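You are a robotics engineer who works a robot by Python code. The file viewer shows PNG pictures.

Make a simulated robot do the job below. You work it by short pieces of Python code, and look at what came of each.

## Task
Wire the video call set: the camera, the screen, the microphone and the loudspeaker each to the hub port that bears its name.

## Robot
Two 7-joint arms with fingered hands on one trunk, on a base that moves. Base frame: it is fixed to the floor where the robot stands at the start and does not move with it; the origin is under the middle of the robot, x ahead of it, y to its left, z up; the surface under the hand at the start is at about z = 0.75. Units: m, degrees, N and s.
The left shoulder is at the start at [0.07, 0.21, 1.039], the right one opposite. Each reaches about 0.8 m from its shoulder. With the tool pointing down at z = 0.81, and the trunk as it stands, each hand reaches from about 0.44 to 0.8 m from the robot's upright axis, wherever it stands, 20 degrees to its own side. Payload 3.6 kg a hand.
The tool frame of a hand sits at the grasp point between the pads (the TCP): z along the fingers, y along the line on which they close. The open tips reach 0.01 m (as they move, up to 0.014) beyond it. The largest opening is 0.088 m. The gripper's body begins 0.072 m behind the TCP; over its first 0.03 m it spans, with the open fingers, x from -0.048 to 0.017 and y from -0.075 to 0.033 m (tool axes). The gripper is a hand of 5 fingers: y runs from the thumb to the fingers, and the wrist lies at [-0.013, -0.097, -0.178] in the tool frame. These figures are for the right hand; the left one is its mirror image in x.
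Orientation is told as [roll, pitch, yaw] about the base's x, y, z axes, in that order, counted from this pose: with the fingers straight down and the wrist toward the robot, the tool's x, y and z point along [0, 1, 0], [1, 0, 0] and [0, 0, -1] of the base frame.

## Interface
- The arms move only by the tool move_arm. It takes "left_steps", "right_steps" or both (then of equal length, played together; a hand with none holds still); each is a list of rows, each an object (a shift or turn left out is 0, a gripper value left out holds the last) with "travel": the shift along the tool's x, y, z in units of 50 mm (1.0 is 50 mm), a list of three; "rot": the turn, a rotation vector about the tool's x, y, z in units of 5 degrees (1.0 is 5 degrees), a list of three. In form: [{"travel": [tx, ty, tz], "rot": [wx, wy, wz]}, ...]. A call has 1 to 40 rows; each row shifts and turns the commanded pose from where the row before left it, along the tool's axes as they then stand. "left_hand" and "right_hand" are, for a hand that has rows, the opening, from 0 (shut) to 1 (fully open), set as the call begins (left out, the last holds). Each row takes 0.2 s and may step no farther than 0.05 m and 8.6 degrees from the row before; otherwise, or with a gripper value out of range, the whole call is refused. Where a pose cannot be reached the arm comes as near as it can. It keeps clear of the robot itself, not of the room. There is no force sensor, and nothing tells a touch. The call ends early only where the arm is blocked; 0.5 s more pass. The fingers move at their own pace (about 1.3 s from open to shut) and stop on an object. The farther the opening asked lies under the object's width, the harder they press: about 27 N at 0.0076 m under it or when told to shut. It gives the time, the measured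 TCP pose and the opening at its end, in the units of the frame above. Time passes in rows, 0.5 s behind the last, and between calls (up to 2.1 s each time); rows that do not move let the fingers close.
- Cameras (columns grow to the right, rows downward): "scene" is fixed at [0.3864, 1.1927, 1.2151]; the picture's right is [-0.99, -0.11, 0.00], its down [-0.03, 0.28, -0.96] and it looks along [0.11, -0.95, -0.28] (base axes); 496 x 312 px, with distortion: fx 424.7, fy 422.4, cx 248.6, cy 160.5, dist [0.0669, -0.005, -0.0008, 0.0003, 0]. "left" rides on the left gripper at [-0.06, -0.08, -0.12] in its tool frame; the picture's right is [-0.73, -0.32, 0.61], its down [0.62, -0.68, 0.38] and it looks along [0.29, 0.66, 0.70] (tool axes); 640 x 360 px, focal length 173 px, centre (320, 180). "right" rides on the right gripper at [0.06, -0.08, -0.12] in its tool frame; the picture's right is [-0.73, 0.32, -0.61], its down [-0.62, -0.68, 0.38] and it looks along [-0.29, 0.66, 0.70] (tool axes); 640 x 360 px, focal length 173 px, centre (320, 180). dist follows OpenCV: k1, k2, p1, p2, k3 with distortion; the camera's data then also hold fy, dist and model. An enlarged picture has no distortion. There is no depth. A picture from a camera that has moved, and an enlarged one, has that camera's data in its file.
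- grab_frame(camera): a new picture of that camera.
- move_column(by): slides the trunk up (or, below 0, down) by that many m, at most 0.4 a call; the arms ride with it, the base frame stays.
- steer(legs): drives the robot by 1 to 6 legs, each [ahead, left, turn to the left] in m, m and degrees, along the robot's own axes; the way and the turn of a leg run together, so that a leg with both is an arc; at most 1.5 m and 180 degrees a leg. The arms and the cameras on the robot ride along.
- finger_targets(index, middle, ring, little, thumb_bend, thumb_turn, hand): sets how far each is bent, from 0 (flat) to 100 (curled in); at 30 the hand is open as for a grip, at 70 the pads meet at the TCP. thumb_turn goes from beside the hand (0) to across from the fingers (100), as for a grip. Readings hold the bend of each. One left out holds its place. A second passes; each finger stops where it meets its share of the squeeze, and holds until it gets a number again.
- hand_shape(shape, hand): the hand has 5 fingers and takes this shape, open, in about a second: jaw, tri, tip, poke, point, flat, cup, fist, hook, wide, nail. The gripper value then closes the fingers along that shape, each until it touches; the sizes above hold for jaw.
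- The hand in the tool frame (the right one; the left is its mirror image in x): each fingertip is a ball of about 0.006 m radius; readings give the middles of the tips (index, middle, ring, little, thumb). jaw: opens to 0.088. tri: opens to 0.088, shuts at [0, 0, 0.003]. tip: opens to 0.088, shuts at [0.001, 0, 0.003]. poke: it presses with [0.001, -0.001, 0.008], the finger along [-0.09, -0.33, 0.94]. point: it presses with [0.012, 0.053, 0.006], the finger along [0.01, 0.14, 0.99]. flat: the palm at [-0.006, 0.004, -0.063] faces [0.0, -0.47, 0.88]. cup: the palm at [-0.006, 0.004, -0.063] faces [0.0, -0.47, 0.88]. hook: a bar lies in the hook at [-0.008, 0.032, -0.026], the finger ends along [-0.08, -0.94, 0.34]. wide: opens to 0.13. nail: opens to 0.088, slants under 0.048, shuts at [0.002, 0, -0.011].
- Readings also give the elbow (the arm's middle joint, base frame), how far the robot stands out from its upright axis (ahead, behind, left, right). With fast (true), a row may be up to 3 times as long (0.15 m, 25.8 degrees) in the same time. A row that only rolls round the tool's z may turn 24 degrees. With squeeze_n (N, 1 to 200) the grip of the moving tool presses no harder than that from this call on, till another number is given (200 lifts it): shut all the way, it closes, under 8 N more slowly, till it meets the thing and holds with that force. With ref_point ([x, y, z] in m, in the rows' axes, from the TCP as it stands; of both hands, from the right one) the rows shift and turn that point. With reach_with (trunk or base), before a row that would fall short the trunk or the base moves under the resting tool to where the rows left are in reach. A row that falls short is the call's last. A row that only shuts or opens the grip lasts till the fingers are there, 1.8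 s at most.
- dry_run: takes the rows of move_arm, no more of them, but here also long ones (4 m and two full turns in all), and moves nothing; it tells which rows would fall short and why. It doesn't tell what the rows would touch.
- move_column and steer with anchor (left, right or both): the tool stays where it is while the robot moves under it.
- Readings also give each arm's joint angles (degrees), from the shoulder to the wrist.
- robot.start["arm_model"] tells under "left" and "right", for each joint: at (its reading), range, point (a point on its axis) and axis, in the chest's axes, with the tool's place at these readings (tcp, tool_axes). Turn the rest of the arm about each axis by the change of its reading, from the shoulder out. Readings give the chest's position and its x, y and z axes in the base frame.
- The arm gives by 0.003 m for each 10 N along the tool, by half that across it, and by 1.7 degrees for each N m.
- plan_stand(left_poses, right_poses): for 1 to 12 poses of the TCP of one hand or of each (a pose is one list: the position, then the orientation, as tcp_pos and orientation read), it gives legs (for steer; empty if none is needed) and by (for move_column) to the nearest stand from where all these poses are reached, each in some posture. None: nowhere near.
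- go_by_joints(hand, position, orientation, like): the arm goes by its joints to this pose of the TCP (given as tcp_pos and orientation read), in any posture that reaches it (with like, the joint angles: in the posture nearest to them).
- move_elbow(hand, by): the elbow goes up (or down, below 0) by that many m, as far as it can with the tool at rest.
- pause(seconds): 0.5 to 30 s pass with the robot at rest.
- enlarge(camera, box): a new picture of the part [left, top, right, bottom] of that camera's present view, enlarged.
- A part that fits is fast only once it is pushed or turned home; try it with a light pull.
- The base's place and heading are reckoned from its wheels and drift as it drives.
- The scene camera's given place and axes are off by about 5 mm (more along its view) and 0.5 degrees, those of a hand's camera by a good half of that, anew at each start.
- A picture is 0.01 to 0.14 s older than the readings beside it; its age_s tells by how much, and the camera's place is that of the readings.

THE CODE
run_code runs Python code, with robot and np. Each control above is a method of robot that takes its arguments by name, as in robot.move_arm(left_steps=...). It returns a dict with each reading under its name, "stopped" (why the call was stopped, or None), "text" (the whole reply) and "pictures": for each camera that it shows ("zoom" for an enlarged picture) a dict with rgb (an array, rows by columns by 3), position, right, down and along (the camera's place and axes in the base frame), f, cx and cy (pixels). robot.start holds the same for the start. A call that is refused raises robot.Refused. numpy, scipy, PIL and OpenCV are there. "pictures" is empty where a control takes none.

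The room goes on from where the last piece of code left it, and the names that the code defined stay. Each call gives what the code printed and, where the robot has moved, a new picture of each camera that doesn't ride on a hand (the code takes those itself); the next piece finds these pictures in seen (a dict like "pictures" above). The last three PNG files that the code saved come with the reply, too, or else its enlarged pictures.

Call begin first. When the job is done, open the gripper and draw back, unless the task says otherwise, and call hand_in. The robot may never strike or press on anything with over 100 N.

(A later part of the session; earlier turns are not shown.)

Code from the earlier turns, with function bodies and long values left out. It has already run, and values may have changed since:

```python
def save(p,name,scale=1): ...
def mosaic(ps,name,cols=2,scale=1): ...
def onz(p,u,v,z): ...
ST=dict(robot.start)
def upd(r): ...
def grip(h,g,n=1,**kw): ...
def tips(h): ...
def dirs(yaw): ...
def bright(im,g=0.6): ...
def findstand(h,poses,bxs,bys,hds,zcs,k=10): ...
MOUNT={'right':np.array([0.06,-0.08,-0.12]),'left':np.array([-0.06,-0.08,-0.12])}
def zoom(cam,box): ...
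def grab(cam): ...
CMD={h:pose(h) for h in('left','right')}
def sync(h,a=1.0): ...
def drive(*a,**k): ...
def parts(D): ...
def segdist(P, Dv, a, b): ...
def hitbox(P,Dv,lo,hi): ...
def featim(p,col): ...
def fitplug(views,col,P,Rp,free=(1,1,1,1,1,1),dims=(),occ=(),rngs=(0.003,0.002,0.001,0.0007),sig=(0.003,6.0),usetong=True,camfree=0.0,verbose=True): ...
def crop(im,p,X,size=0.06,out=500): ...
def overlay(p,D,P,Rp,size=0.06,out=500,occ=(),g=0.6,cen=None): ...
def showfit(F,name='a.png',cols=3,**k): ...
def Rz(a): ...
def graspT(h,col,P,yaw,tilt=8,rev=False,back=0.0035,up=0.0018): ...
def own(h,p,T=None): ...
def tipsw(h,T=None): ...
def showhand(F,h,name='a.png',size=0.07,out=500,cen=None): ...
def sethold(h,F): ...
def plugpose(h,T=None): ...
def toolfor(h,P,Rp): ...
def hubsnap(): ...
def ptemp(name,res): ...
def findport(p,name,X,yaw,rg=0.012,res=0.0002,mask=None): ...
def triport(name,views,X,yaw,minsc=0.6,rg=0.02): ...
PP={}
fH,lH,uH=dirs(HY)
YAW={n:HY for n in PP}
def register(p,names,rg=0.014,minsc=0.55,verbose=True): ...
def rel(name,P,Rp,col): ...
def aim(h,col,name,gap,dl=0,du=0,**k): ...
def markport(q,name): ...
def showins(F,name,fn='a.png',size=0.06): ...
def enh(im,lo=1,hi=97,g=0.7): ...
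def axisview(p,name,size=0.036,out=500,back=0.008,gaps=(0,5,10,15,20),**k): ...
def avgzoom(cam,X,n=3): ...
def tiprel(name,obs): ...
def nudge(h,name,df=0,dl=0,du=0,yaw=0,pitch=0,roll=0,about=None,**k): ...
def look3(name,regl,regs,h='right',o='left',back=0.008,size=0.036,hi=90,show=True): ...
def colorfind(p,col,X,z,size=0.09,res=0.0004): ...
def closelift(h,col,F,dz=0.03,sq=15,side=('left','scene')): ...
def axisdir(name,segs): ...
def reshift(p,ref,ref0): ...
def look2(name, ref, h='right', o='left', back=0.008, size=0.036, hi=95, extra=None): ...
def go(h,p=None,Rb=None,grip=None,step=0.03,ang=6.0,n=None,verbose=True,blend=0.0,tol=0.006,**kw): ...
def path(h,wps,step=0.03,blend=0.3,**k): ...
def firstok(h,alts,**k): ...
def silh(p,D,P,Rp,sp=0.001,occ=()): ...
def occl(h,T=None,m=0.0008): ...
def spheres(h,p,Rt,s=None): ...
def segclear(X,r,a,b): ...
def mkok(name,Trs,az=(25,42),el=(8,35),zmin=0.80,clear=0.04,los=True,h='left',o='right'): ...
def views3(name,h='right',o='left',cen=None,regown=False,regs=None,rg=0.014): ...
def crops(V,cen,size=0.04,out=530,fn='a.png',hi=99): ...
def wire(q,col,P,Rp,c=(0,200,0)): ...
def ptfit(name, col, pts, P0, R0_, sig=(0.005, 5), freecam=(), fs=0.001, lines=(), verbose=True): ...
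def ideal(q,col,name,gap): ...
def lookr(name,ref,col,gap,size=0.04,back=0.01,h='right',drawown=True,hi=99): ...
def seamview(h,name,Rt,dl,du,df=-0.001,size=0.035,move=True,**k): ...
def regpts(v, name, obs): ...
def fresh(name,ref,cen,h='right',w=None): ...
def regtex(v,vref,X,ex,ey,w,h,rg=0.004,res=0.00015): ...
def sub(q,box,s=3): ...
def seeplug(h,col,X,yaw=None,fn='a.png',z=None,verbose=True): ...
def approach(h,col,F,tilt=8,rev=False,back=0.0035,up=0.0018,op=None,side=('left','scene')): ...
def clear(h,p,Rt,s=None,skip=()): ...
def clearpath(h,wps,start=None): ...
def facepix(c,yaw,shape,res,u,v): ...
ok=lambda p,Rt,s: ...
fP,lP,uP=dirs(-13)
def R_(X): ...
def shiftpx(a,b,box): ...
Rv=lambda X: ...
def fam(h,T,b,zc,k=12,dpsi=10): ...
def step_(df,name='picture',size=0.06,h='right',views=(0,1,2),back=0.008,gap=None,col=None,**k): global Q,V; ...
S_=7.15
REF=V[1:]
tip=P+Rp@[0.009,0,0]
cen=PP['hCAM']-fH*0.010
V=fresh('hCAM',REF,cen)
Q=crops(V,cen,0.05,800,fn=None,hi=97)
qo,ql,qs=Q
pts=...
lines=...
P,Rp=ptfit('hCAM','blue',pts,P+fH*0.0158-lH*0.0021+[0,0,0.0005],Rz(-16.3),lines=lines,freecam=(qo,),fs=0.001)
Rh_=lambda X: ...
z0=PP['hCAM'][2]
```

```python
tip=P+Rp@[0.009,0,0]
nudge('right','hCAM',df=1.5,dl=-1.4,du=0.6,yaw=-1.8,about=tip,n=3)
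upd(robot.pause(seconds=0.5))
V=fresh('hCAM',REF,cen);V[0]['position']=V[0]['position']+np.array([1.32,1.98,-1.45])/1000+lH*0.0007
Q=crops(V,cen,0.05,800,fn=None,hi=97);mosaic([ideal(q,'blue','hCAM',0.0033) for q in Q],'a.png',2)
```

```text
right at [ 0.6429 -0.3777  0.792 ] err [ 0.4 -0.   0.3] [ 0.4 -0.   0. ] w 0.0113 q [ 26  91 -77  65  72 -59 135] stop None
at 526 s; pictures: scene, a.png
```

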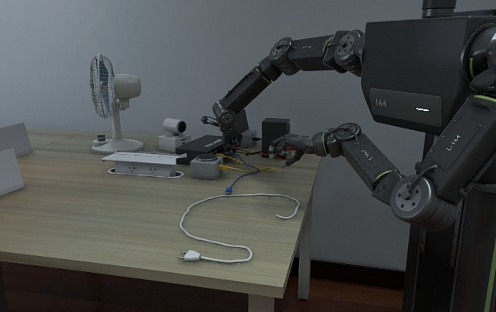

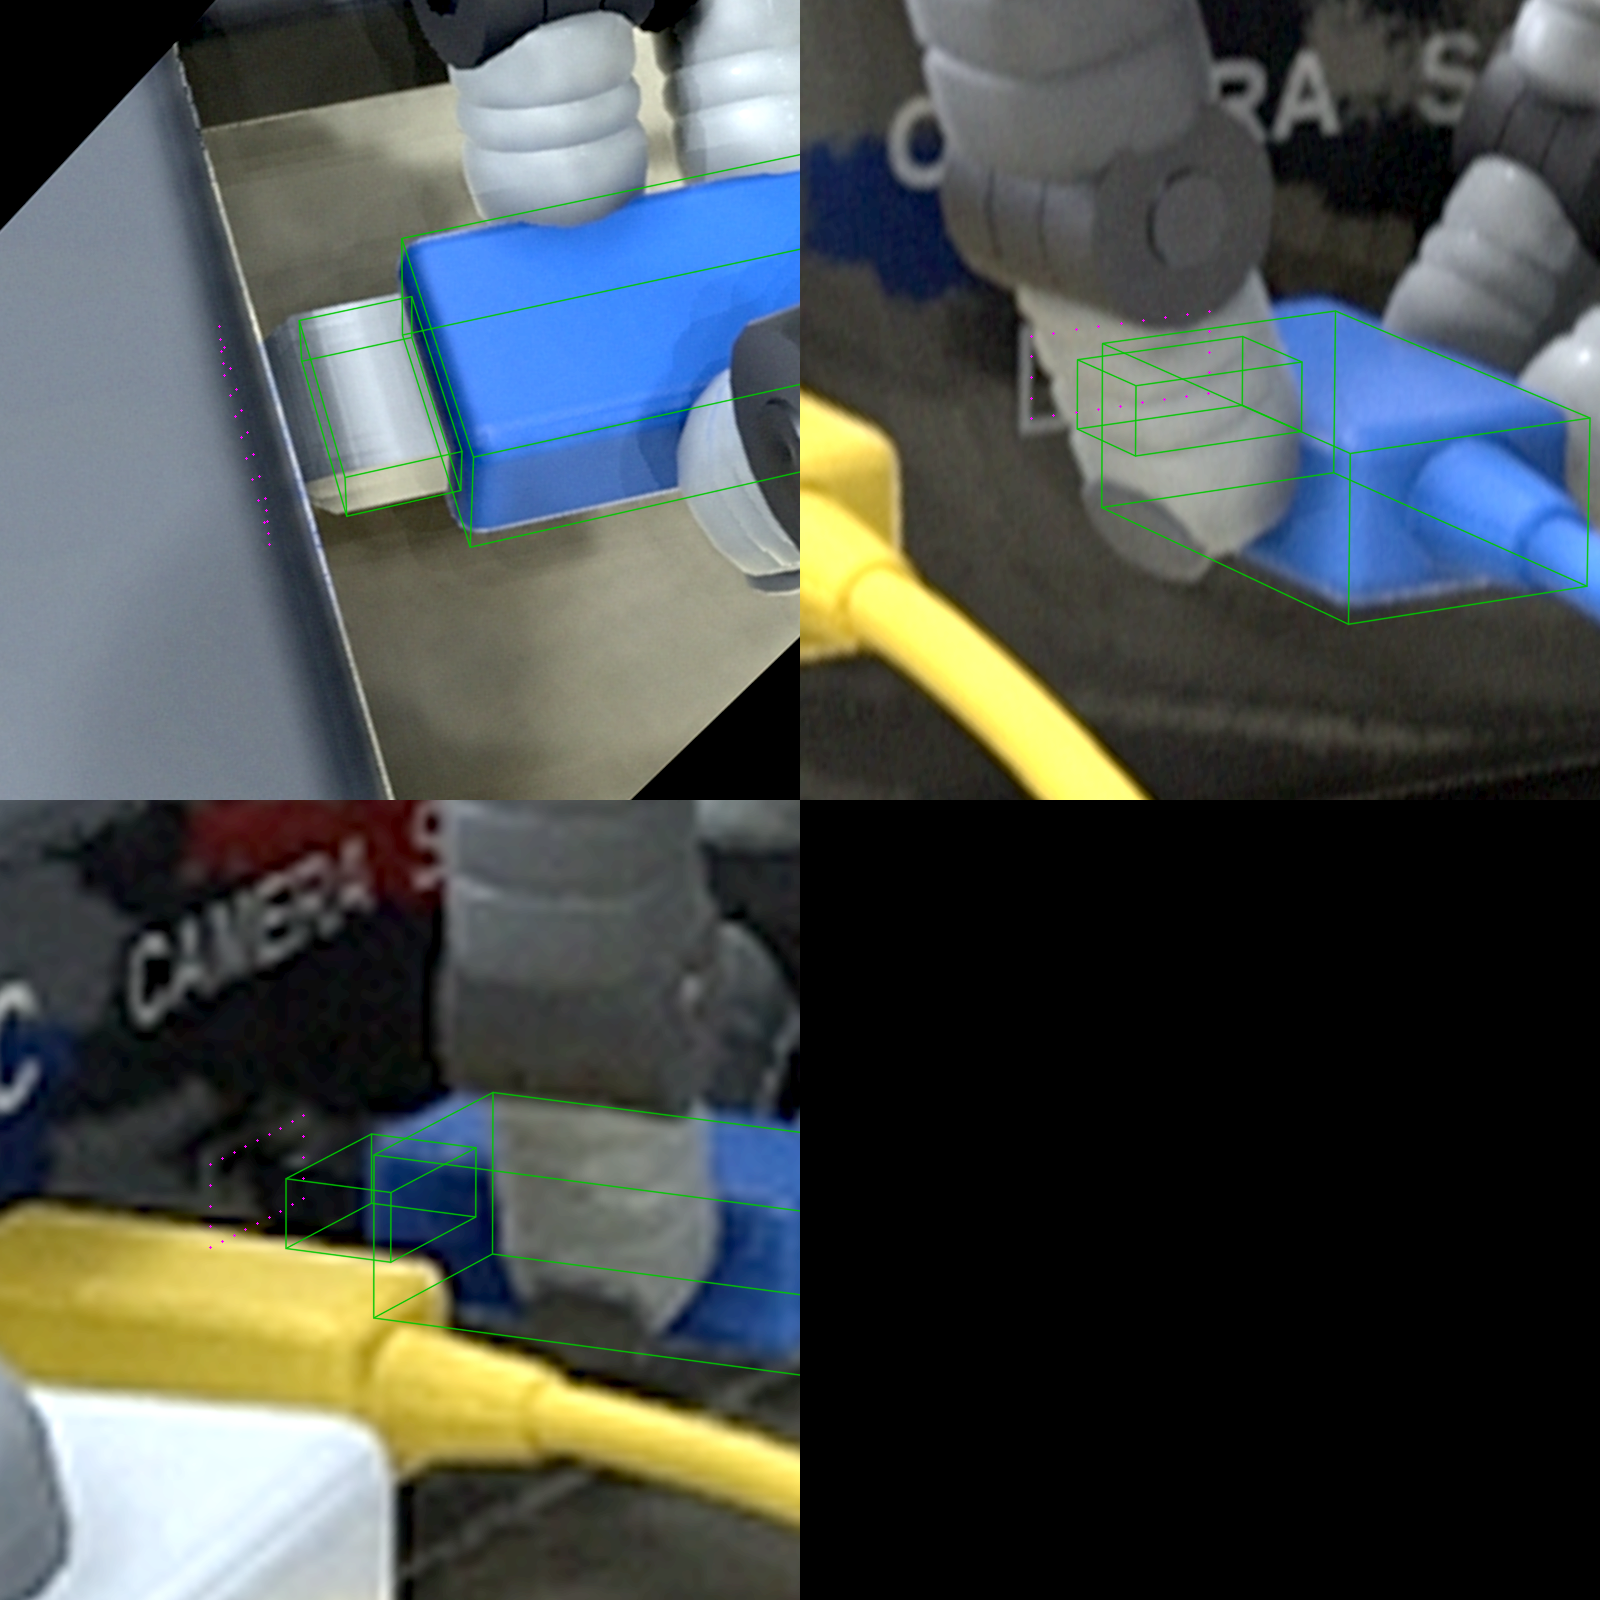

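```python
qo,ql,qs=Q
print('black edge (expect l -29.6)',Rh_(onz(qo,210,127,z0-0.0052)),Rh_(onz(qo,445,86,z0-0.0052)))
e=Rh_(onz(qo,330,106,z0-0.0052))[1];qo['position']=qo['position']+lH*(-29.45-e)/1000
pts=[(qo,448,452,(0,6,2.25)),(qo,450,491,(0,6,-2.25)),(qo,399,294,(0,-6,2.25)),(qo,338,474,(S_,6,2.25)),(qo,336,514,(S_,6,-2.25)),(qo,293,314,(S_,-6,2.25)),
(qs,365,340,(-0.3,8.2,4.7),0.4),(qs,465,293,(-0.5,-8.0,5.0),0.4),(ql,555,604,(-29.2,8.1,-5.0),0.6),(ql,550,440,(-29.1,8.0,4.9),0.3),(ql,495,298,(-0.5,-7.9,5.0),0.5)]
lines=[(qo,(420,240),(520,222),0),(qo,(485,531),(678,489),0),(ql,(565,604),(690,580),1),(ql,(445,556),(545,600),0)]
P,Rp=ptfit('hCAM','blue',pts,PP['hCAM']-fH*0.0115,Rz(-16.3),lines=lines,freecam=(qo,),fs=0.0007)
```

```text
black edge (expect l -29.6) [ -3.77 -28.99  -5.2 ] [-20.66 -28.41  -5.2 ]
res mm [0.27 0.13 0.09 0.17 0.09 0.34 0.27 0.42 0.46 0.17 0.67] lines [ 1.6  1.4 -0.2 -1.2] sd rpy [0.8 0.7 0.5] cam [ 0.7  0.4 -0.2]
hCAM tip(f,l,u) mm [-1.89  0.36  1.16] face [-10.89   0.23   1.  ] ypr [ 0.9 -1.  -1.3]
at 526 s; pictures: none, as the robot has not moved
```

```python
Qb=Q
nudge('right','hCAM',dl=-0.2,du=-0.9,n=2)
upd(robot.pause(seconds=0.5))
V=fresh('hCAM',REF,cen)
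Q=crops(V,cen,0.05,800,fn=None,hi=97);mosaic([ideal(q,'blue','hCAM',0.002) for q in Q[1:]],'a.png',2)
print('scene thumb',shiftpx(Qb[2],Q[2],(440,200,760,560)),'left plug',shiftpx(Qb[1],Q[1],(300,380,760,620)),'left text',shiftpx(Qb[1],Q[1],(450,30,680,140)))
```

```text
right at [ 0.6426 -0.3782  0.7918] err [ 0.1 -0.3  1. ] [ 0.3  0.  -0.1] w 0.0117 q [ 26  92 -77  65  72 -59 135] stop None
scene thumb (11, 3, 0.97) left plug (15, 4, 0.99) left text (0, 0, 0.97)
at 528 s; pictures: scene, a.png
```

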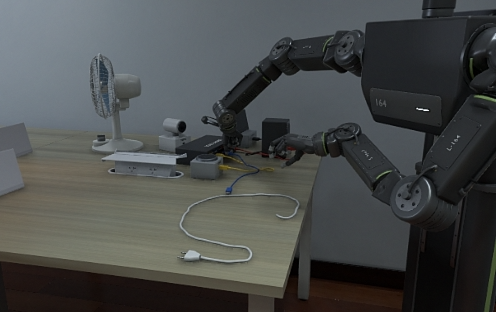

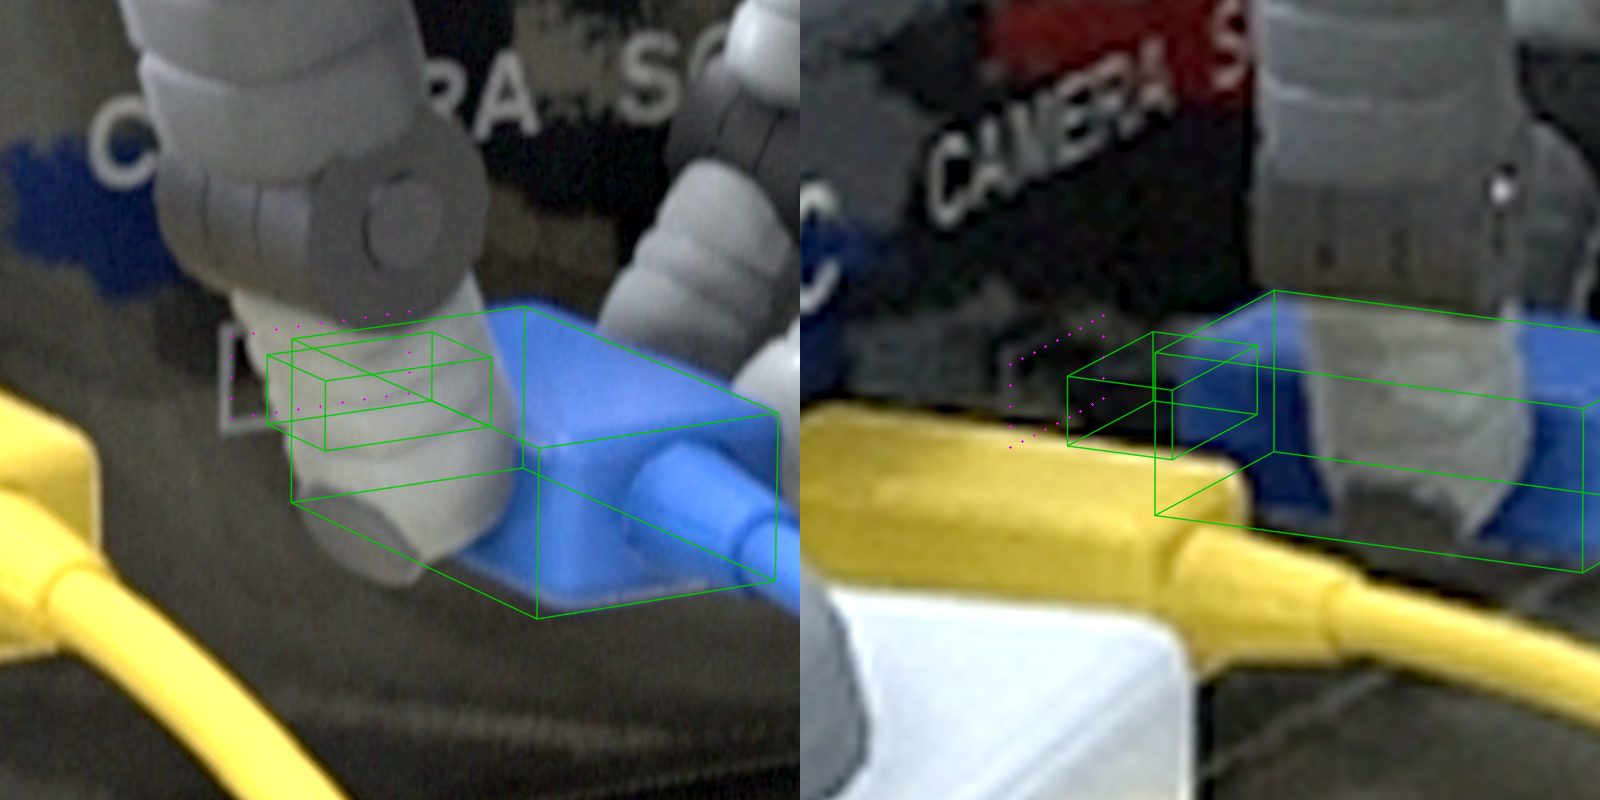

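```python
step_(6.5,'hCAM',size=0.05,gap=-0.003,col='blue',back=0.01)
```

```text
right at [ 0.6484 -0.377   0.7914] err [-0.3  2.7  0.6] [ 0.5  0.1 -0.1] w 0.0118 q [ 27  90 -77  62  72 -60 133] stop None
meas [-26.1  -0.4   9.8] cmd [-25.2  -2.8   9.3] w 0.0118
at 530 s; pictures: scene, a.png
```

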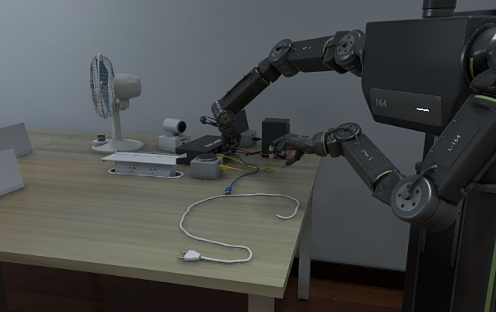

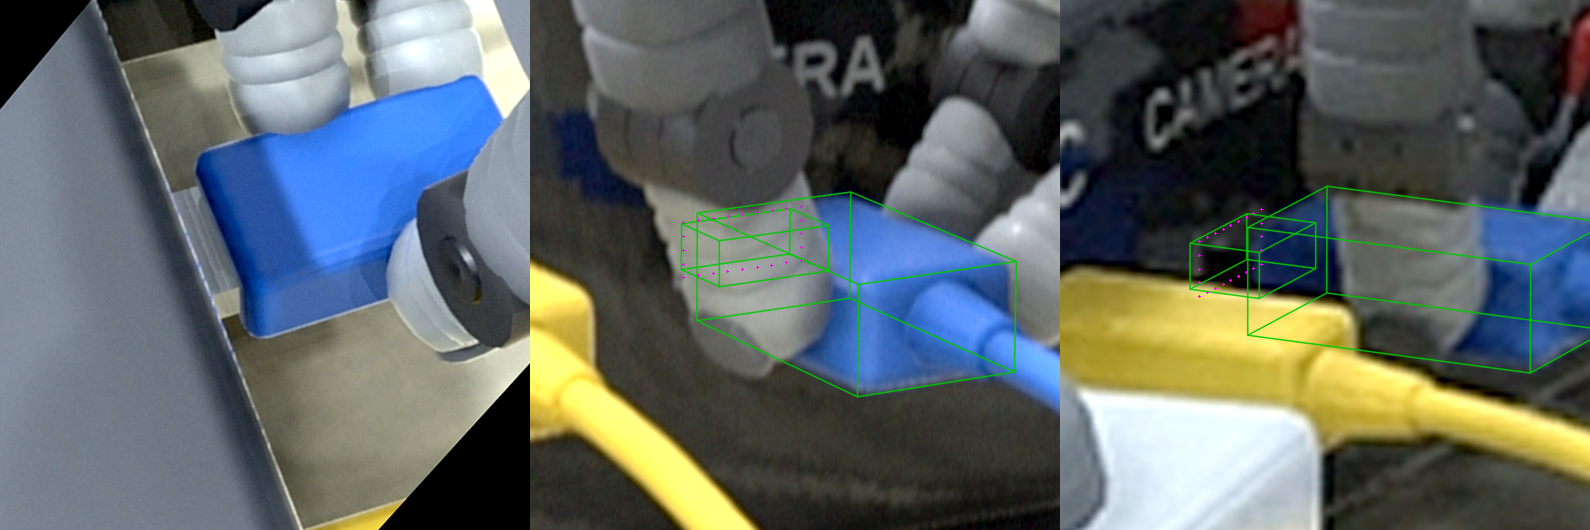

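```python
step_(6,'hCAM',size=0.05,gap=-0.009,col='blue',back=0.01,dl=0.5)
```

```text
right at [ 0.6552 -0.3815  0.7915] err [ 0.6 -0.6  0.7] [ 0.5  0.2 -0.1] w 0.0115 q [ 27  89 -76  60  73 -60 131] stop None
meas [-18.5  -2.6  10.2] cmd [-19.2  -2.3   9.3] w 0.0115
at 532 s; pictures: scene, a.png
```

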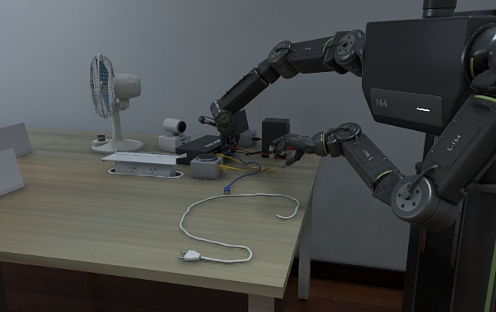

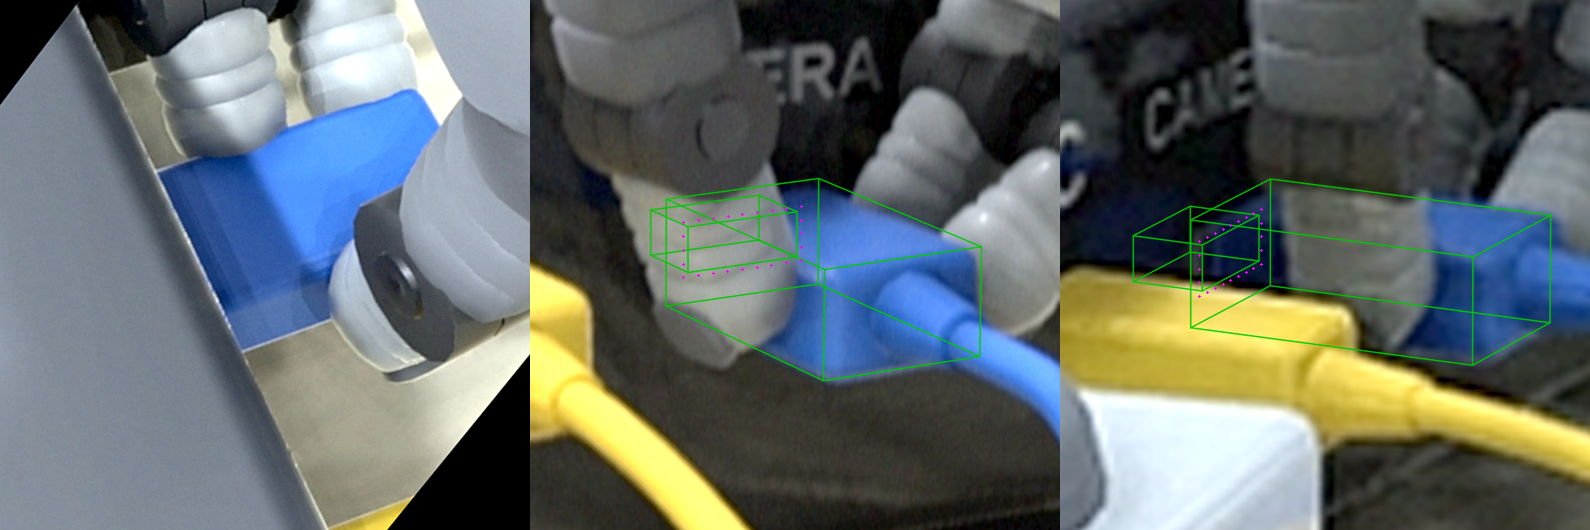

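```python
Qb=Q
step_(4,'hCAM',size=0.05,gap=-0.009,col='blue',back=0.01)
print('scene plug',shiftpx(Qb[2],Q[2],(385,215,520,370)),'scene text',shiftpx(Qb[2],Q[2],(60,60,170,160)),'left plug',shiftpx(Qb[1],Q[1],(280,260,450,390)),'left text',shiftpx(Qb[1],Q[1],(270,30,360,100)))
```

```text
right at [ 0.6555 -0.382   0.7923] err [-2.9  0.   1.5] [ 0.5  0.2 -0.1] w 0.0115 q [ 28  88 -76  59  73 -60 130] stop None
meas [-17.7  -3.1  10.5] cmd [-15.2  -2.3   9.3] w 0.0115
scene plug (-18, -3, 0.96) scene text (0, 0, 0.76) left plug (-15, -2, 0.99) left text (-6, 3, 0.89)
at 533 s; pictures: scene, a.png
```

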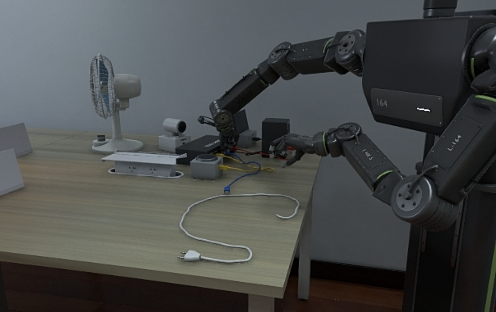

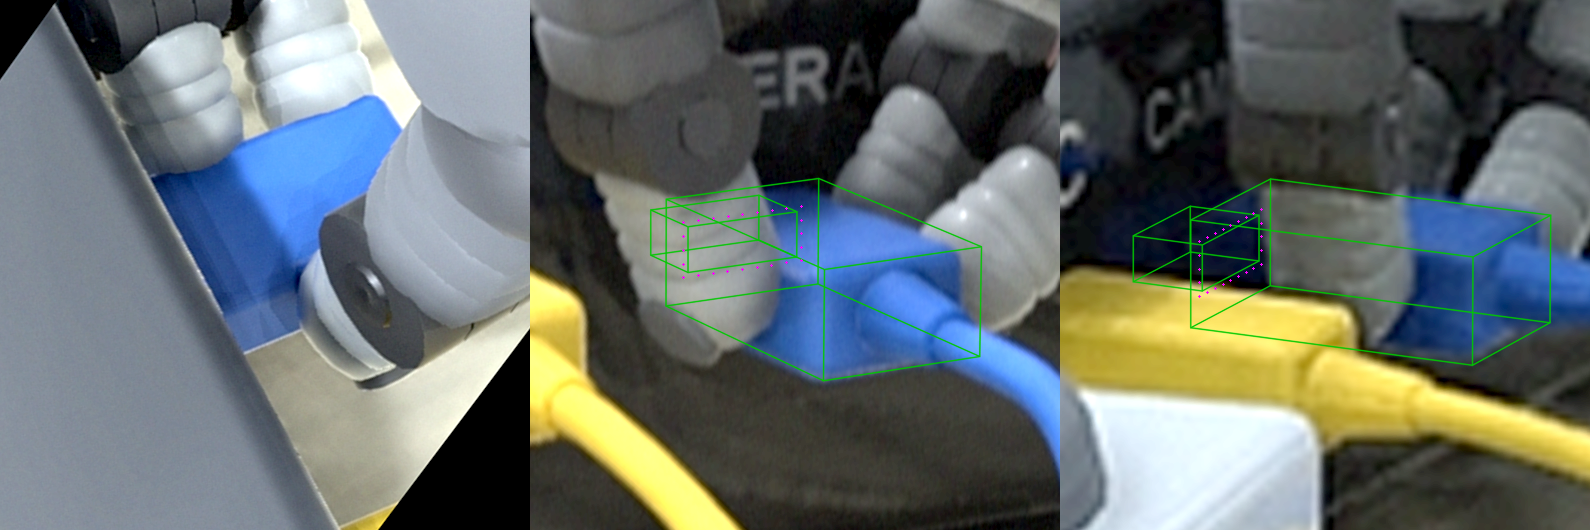

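```python
for df in(1.5,-7.5):
    Qb=Q
    step_(df,'hCAM',size=0.05,gap=-0.009,col='blue',back=0.01)
    print('scene plug',shiftpx(Qb[2],Q[2],(385,215,520,370)),'scene C',shiftpx(Qb[2],Q[2],(0,150,60,330)),'left plug',shiftpx(Qb[1],Q[1],(270,260,430,390)),'left text',shiftpx(Qb[1],Q[1],(260,30,350,100)))
```

```text
right at [ 0.6567 -0.3818  0.7914] err [-3.2  0.6  0.6] [ 0.4  0.1 -0.2] w 0.0115 q [ 28  88 -76  58  73 -60 130] stop None
meas [-16.9  -2.6   9.8] cmd [-13.7  -2.3   9.3] w 0.0115
scene plug (-1, -2, 0.97) scene C (0, 0, 1.0) left plug (4, -2, 0.99) left text (2, -1, 0.99)
right at [ 0.6527 -0.3777  0.7901] err [ 0.   2.6 -0.7] [ 0.3 -0.1  0.1] w 0.0114 q [ 27  90 -76  61  72 -60 132] stop None
meas [-21.9   0.2   8.6] cmd [-21.2  -2.3   9.3] w 0.011
scene plug (-6, 16, 0.88) scene C (0, 0, 0.99) left plug (-9, 8, 0.94) left text (11, -8, 0.91)
at 537 s; pictures: scene, a.png
```

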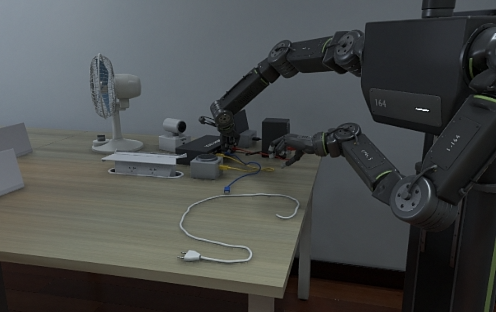

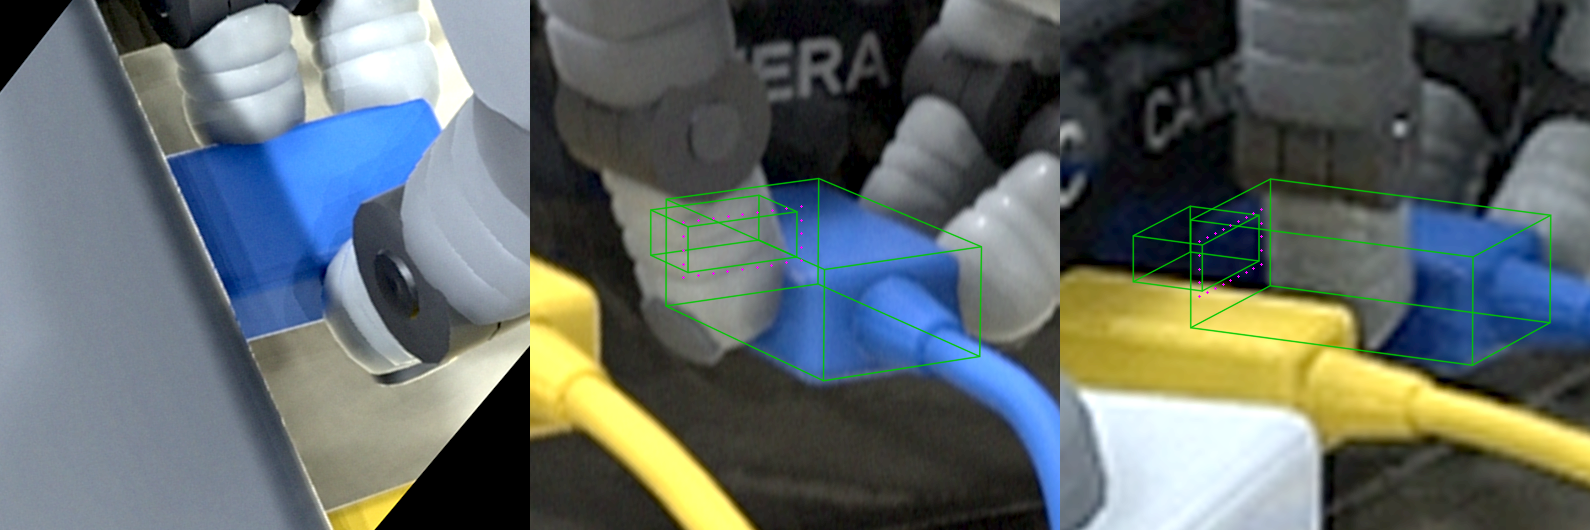

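```python
nudge('right','hCAM',df=1.5,n=2,tol=0.02)
grip('right',(0.0168+0.0065)/0.088,3);tips('right')
nudge('right','hCAM',df=-3,du=16,dl=0.5,n=4,tol=0.02)
nudge('right','hCAM',df=-10,du=27,step=0.012)
Rt=CMD['right'][1];cpos=CMD['right'][0]+Rt@MOUNT['right'];d=Rz(-16.3).T@(cpos-PP['hCAM']);print(d)
q=seamview('right','hCAM',Rt,d[1],d[2],df=0.0005,size=0.04)
V=fresh('hCAM',REF,PP['hCAM']-fH*0.012)
Q=crops(V[1:],PP['hCAM']-fH*0.012,0.07,530,fn=None,hi=97);mosaic([q]+Q,'a.png',3)
z=zoom('scene',[160,115,310,210]);save(dict(rgb=bright(z['rgb'])),'c.png',2)
```

```text
right at [ 0.6533 -0.3799  0.7903] err [-0.8  0.9 -0.5] [ 0.3 -0.1  0. ] w 0.0116 q [ 27  90 -76  61  72 -60 132] stop None
right tri w 0.0249 bend [61.0, 60.0, 100.0, 100.0, 58.0, 100.0] tips [[0.007, 0.0162, 0.003], [-0.0081, 0.0177, 0.0026], [-0.0208, -0.0046, -0.055], [-0.0308, -0.0039, -0.0589], [0.0007, -0.0184, 0.0019]]
right at [ 0.6502 -0.3791  0.8085] err [-1.2  0.3  1.7] [ 0.3  0.  -0.1] w 0.0241 q [ 27  92 -76  65  72 -61 132] stop None
right at [ 0.6417 -0.3756  0.8334] err [-0.1  1.  -0.4] [ 0.3  0.  -0.1] w 0.0241 q [ 27  98 -75  72  73 -63 134] stop None
[0.0115 0.0818 0.1767]
right at [ 0.6307 -0.3741  0.8334] err [-0.5 -0.6 -0.4] [ 0.4 -0.1  0. ] w 0.0241 q [ 27 100 -76  75  73 -62 136] stop None
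at 544 s; pictures: scene, a.png, c.png
```

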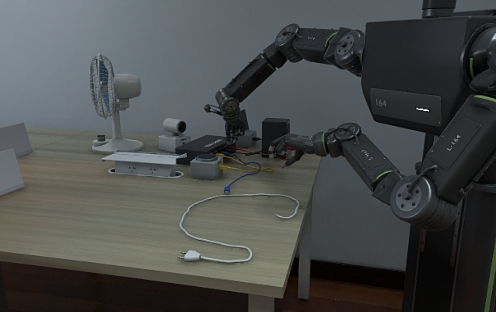

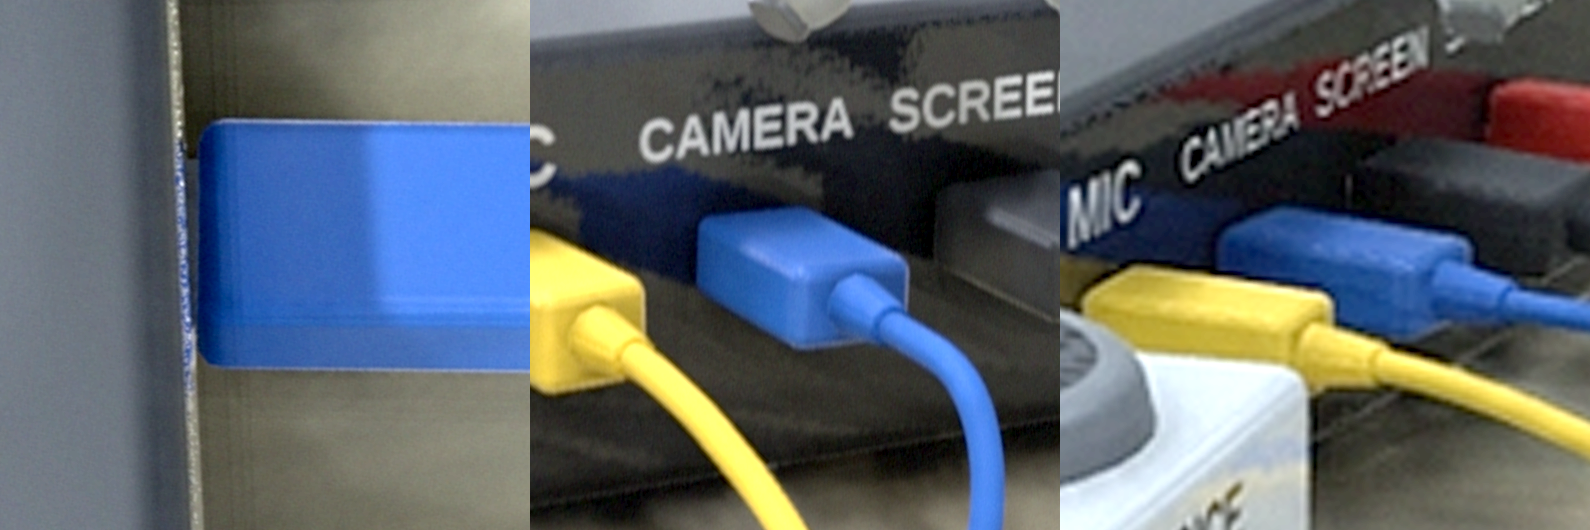

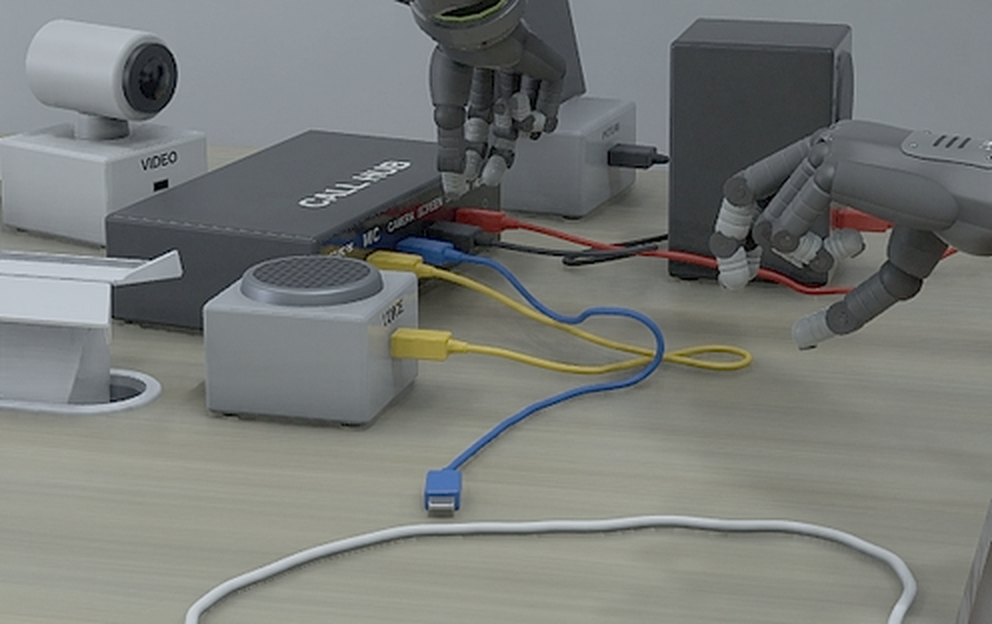

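```python
Rh_=lambda X:np.round(Rz(-16.3).T@(X-PP['hCAM'])*1000,2)
pn=PP['hCAM']+fH*-0.0197+lH*-0.0018+uP*0.0093
go('right',pn+uP*0.02-fH*0.002,step=0.012,grip=0.0245/0.088);go('right',pn,step=0.005)
upd(robot.pause(seconds=0.5))
V=fresh('hCAM',REF,PP['hCAM']-fH*0.012)
Q=crops(V,PP['hCAM']-fH*0.012,0.06,530,fn='a.png',hi=97);tips('right')
```

```text
right at [ 0.6526 -0.3796  0.81  ] err [ 0.3  0.1 -0.8] [0.3 0.  0. ] w 0.025 q [ 27  92 -75  64  72 -62 132] stop None
right at [ 0.6568 -0.3796  0.7911] err [2.5 0.7 0.3] [ 0.2  0.1 -0.1] w 0.025 q [ 26  89 -75  60  72 -60 131] stop None
right tri w 0.025 bend [59.0, 59.0, 95.0, 97.0, 58.0, 100.0] tips [[0.0073, 0.0175, 0.0031], [-0.0067, 0.0184, 0.0036], [-0.0217, -0.0062, -0.0462], [-0.0295, -0.0065, -0.0523], [-0.0003, -0.0189, 0.0017]]
at 547 s; pictures: scene, a.png
```

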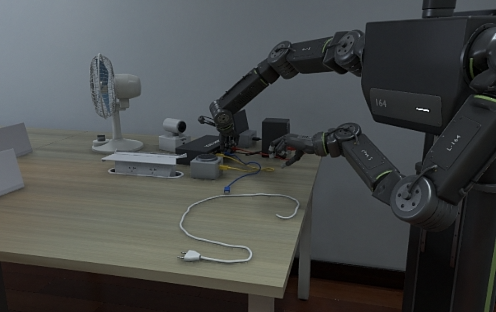

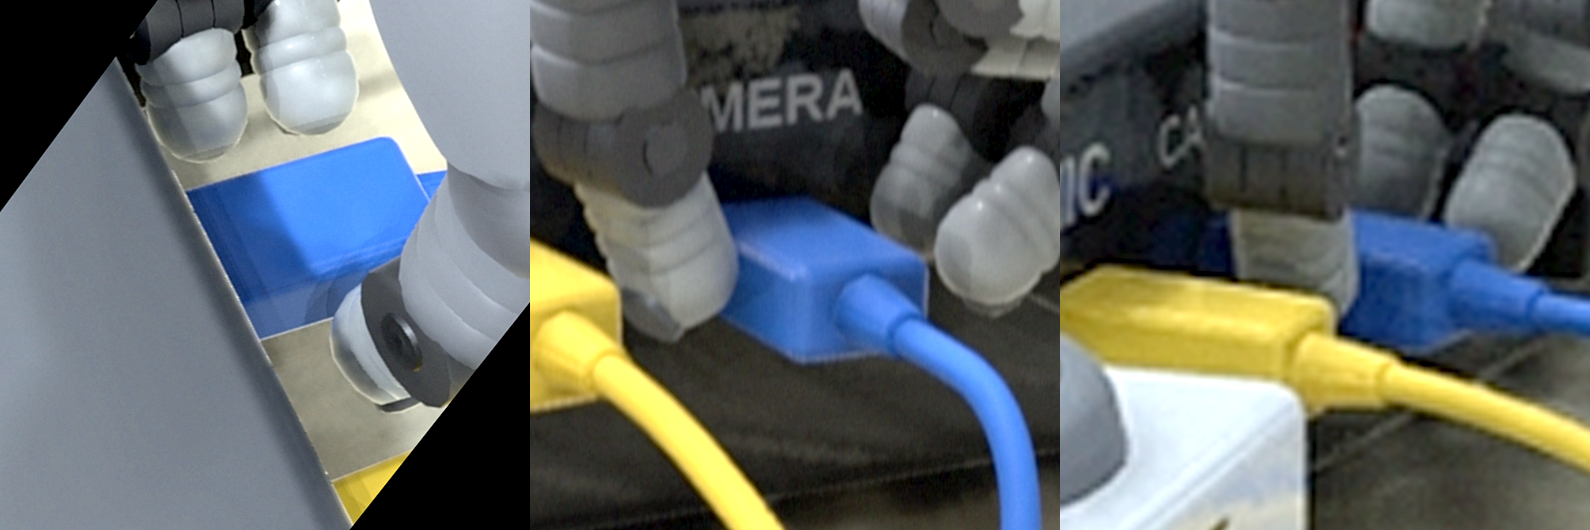

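```python
nudge('right','hCAM',df=-1.5,dl=0.3,n=2)
grip('right',0.0,squeeze_n=15);grip('right',0.0,2)
step_(0.1,'hCAM',size=0.05,back=0.01);Qb=Q
step_(5.0,'hCAM',size=0.05,back=0.01,dl=-0.5)
print('scene plug',shiftpx(Qb[2],Q[2],(385,215,520,370)),'scene C',shiftpx(Qb[2],Q[2],(0,150,60,330)),'left plug',shiftpx(Qb[1],Q[1],(270,260,430,390)),'left text',shiftpx(Qb[1],Q[1],(260,30,350,100)))
mosaic(Qb+Q,'a.png',3)
```

```text
right at [ 0.6544 -0.3789  0.7915] err [1.5 0.7 0.7] [ 0.2 -0.   0. ] w 0.0253 q [ 26  89 -75  61  72 -60 132] stop None
right at [ 0.6547 -0.3798  0.7913] err [ 1.7 -0.2  0.5] [0.3 0.  0. ] w 0.0141 q [ 26  89 -75  61  72 -60 132] stop None
meas [-19.4  -1.2   9.8] cmd [-21.1  -1.5   9.3] w 0.0141
right at [ 0.6563 -0.3809  0.7937] err [-1.4  0.6  2.9] [0.3 0.1 0. ] w 0.0133 q [ 27  88 -75  59  72 -60 130] stop None
meas [-17.3  -1.9  12.1] cmd [-16.1  -2.    9.3] w 0.0133
scene plug (-2, -20, 0.87) scene C (0, 0, 0.99) left plug (13, -17, 0.9) left text (-7, 4, 0.93)
at 552 s; pictures: scene, a.png
```

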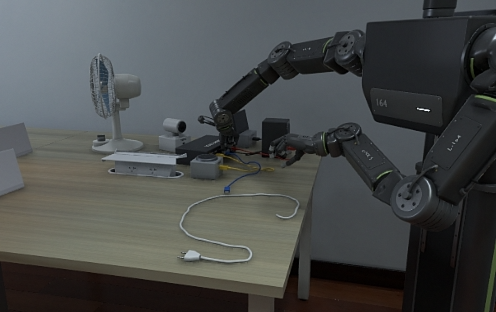

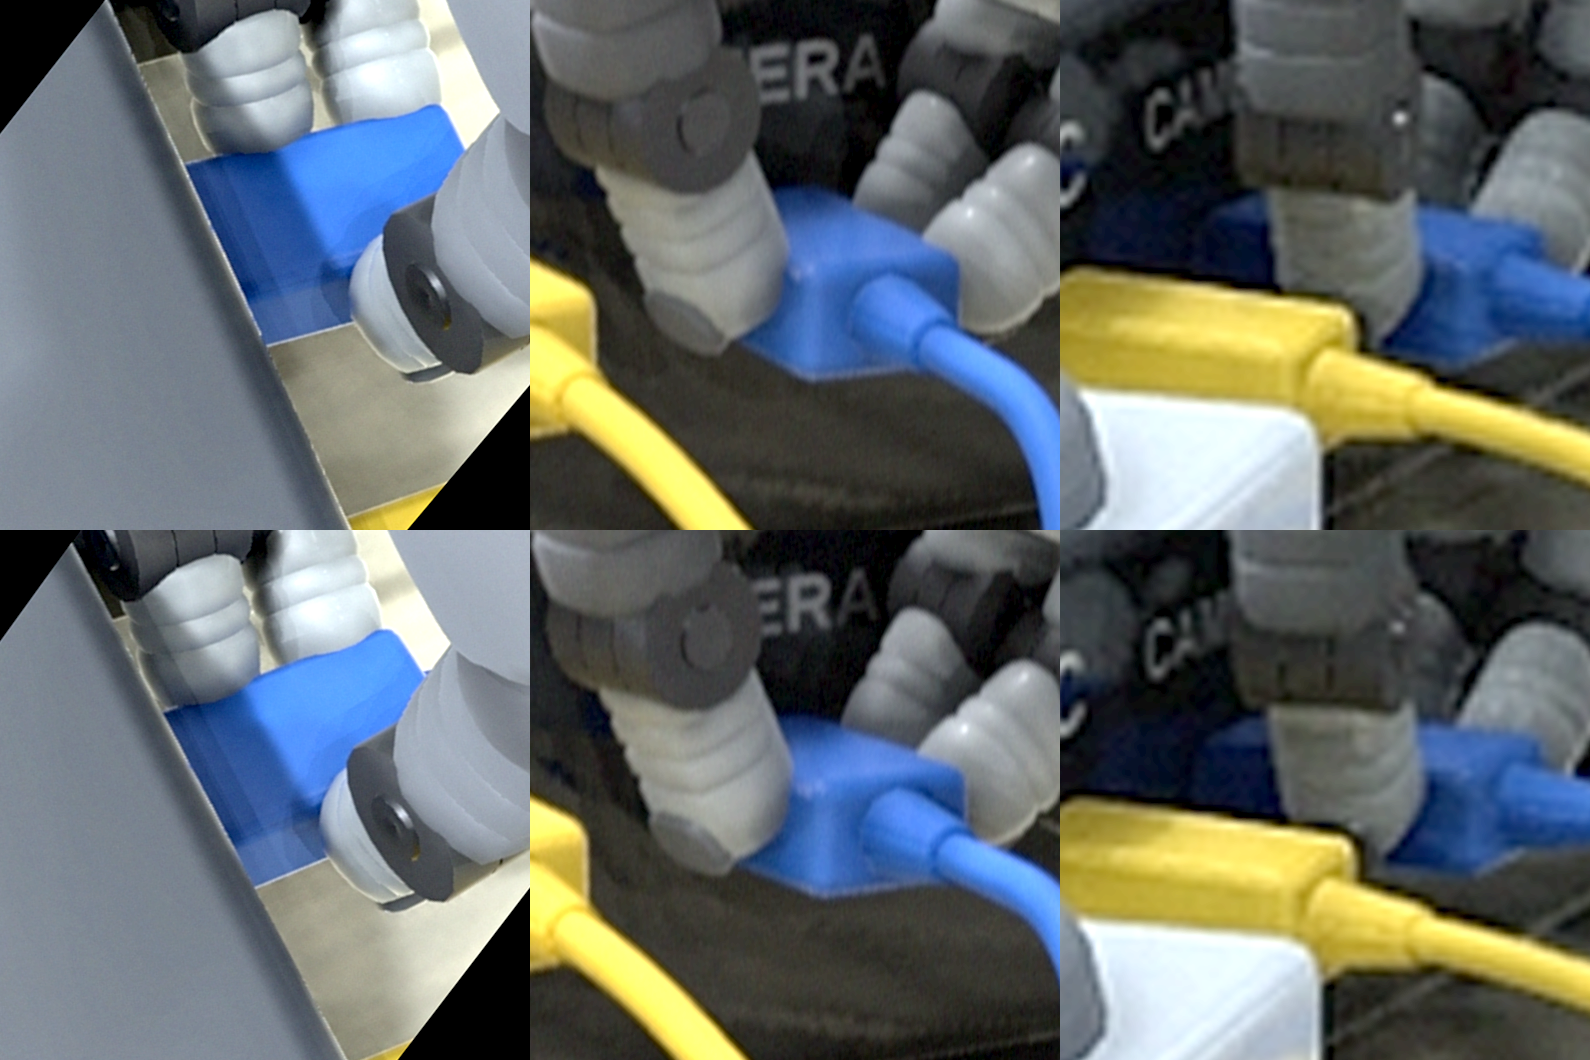

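```python
nudge('right','hCAM',df=-3.0,du=-0.5,n=3,tol=0.02)
grip('right',(0.0168+0.0075)/0.088,3)
nudge('right','hCAM',df=-3,du=16,n=4,tol=0.02)
nudge('right','hCAM',df=-10,du=27,step=0.012)
q=seamview('right','hCAM',Rt,d[1],d[2],df=0.0005,size=0.04)
V=fresh('hCAM',REF,PP['hCAM']-fH*0.012)
Q=crops(V[1:],PP['hCAM']-fH*0.012,0.07,530,fn=None,hi=97);mosaic([q]+Q,'a.png',3)
```

```text
right at [ 0.6538 -0.3807  0.7903] err [-1.  -0.1  0. ] [0.1 0.1 0. ] w 0.0121 q [ 26  89 -75  60  72 -60 131] stop None
right at [ 0.6519 -0.3798  0.8069] err [ 0.  -0.   0.6] [ 0.2 -0.  -0.1] w 0.0241 q [ 26  92 -74  64  72 -61 132] stop None
right at [ 0.6431 -0.3764  0.8337] err [0.8 0.6 0.4] [ 0.2 -0.  -0.1] w 0.0241 q [ 26  98 -74  71  73 -63 134] stop None
right at [ 0.6315 -0.3726  0.8343] err [0.3 0.9 0.5] [-0.1 -0.2  0. ] w 0.0241 q [ 26 100 -75  75  72 -62 137] stop None
at 559 s; pictures: scene, a.png
```

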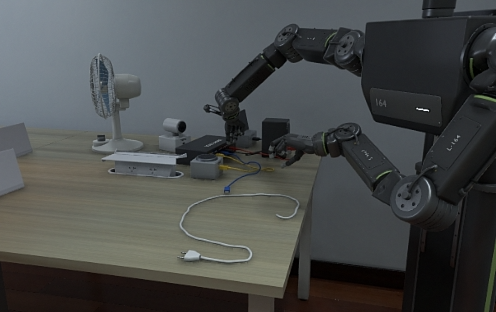

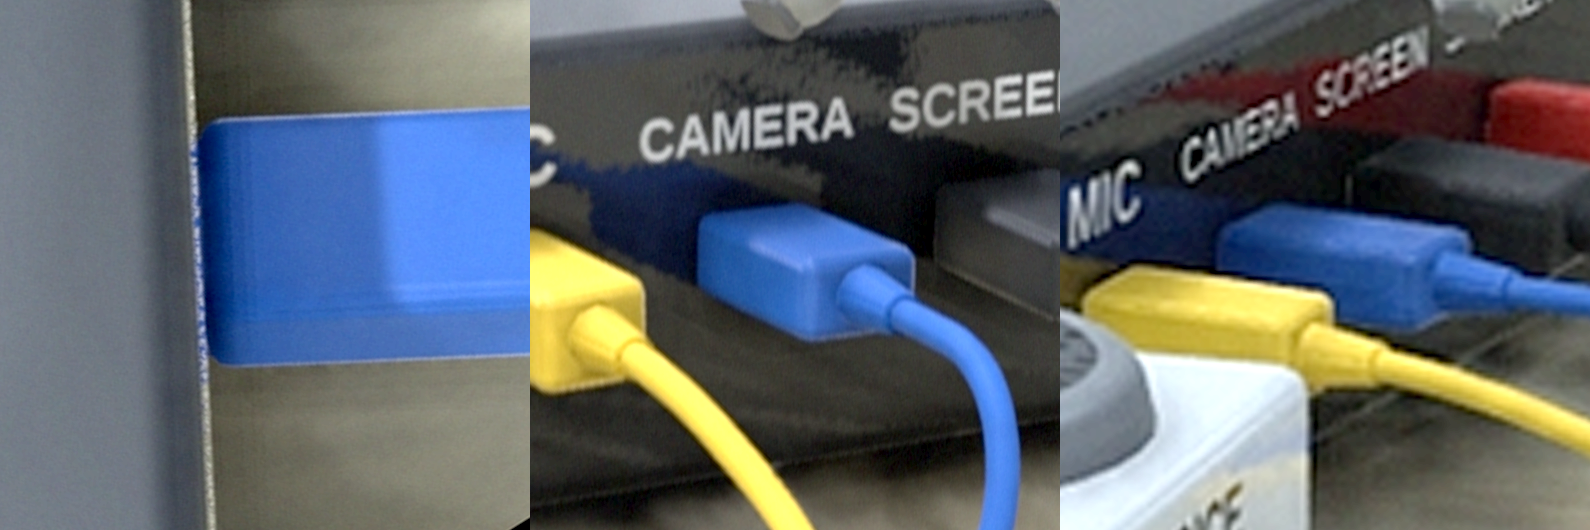

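```python
sync('right');p0,Ra=CMD['right']
path('right',[(p0+[-0.01,0.01,0.08],Ra),([0.60,-0.22,0.95],[0,0,-55])])
print([ (k,v) for k,v in ST.items() if 'stand' in k or 'out' in k])
fV,lV,uV=dirs(YAW['video'])
Tv=graspT('right','blue',PP['video'],YAW['video'],5,back=0.004);Tv2=(Tv[0]-fV*0.02+[0,0,0.12],Tv[1])
Tp=graspT('right','blue',np.array([0.585,0.0,0.757]),97,5,back=0.004)
res=findstand('right',[Tv,Tv2,Tp],[0.12,0.17,0.2,0.23],[0.1,0.05,0,-0.05,-0.1,-0.15],[10,20,30,40],[1.08,1.13,1.18],k=25)
```

```text
right at [ 0.6214 -0.3635  0.9126] err [ 0.2 -0.9 -1.8] [-0. -0. -0.] w 0.0241 q [ 28 111 -71  86  75 -69 135] stop None
right at [ 0.6006 -0.2207  0.9516] err [ 0.6 -0.7  1.6] [-0.1 -0.1 -0.3] w 0.0241 q [ 30 125 -67 121  59 -58 115] stop None
[('stands out', [0.32, 0.267, 0.267, 0.664]), ("right joints allow a turn about the tool's z of", [120.0, -160.0]), ("left joints allow a turn about the tool's z of", [100.0, 0.0]), ('left hand out of reach, approached as far as the arm can', "row 5 (row 5: the arm would meet the robot's body; short by 0.003 m and 1.0 degrees)")]
(7, 0.2, 0, 40, 1.18, [18, 24, 7])
(5, 0.23, 0.05, 30, 1.18, [13, 20, 5])
(5, 0.17, -0.1, 30, 1.18, [7, 8, 5])
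(5, 0.17, -0.1, 30, 1.13, [5, 13, 5])
(5, 0.17, -0.15, 30, 1.18, [5, 8, 6])
(5, 0.12, -0.15, 40, 1.13, [5, 11, 6])
(4, 0.23, 0, 40, 1.18, [16, 28, 4])
(4, 0.23, -0.15, 30, 1.08, [14, 8, 4])
(4, 0.2, -0.05, 20, 1.13, [6, 8, 4])
(4, 0.2, -0.15, 30, 1.08, [7, 5, 4])
(4, 0.17, -0.15, 40, 1.08, [11, 12, 4])
(3, 0.23, 0.05, 40, 1.18, [17, 32, 3])
(3, 0.2, 0, 30, 1.18, [11, 14, 3])
(3, 0.2, -0.1, 20, 1.18, [6, 3, 5])
(3, 0.2, -0.15, 30, 1.18, [5, 13, 3])
(3, 0.17, -0.15, 40, 1.18, [8, 20, 3])
(3, 0.17, -0.15, 30, 1.13, [3, 7, 6])
(2, 0.23, -0.1, 20, 1.08, [2, 7, 3])
(2, 0.2, -0.1, 30, 1.08, [7, 8, 2])
(2, 0.17, -0.1, 40, 1.18, [10, 20, 2])
(1, 0.23, -0.1, 20, 1.18, [6, 10, 1])
(1, 0.23, -0.15, 30, 1.13, [2, 13, 1])
(1, 0.2, -0.05, 20, 1.18, [8, 1, 4])
(1, 0.2, -0.1, 30, 1.18, [10, 14, 1])
(1, 0.2, -0.1, 20, 1.13, [4, 1, 5])
at 562 s; pictures: scene
```

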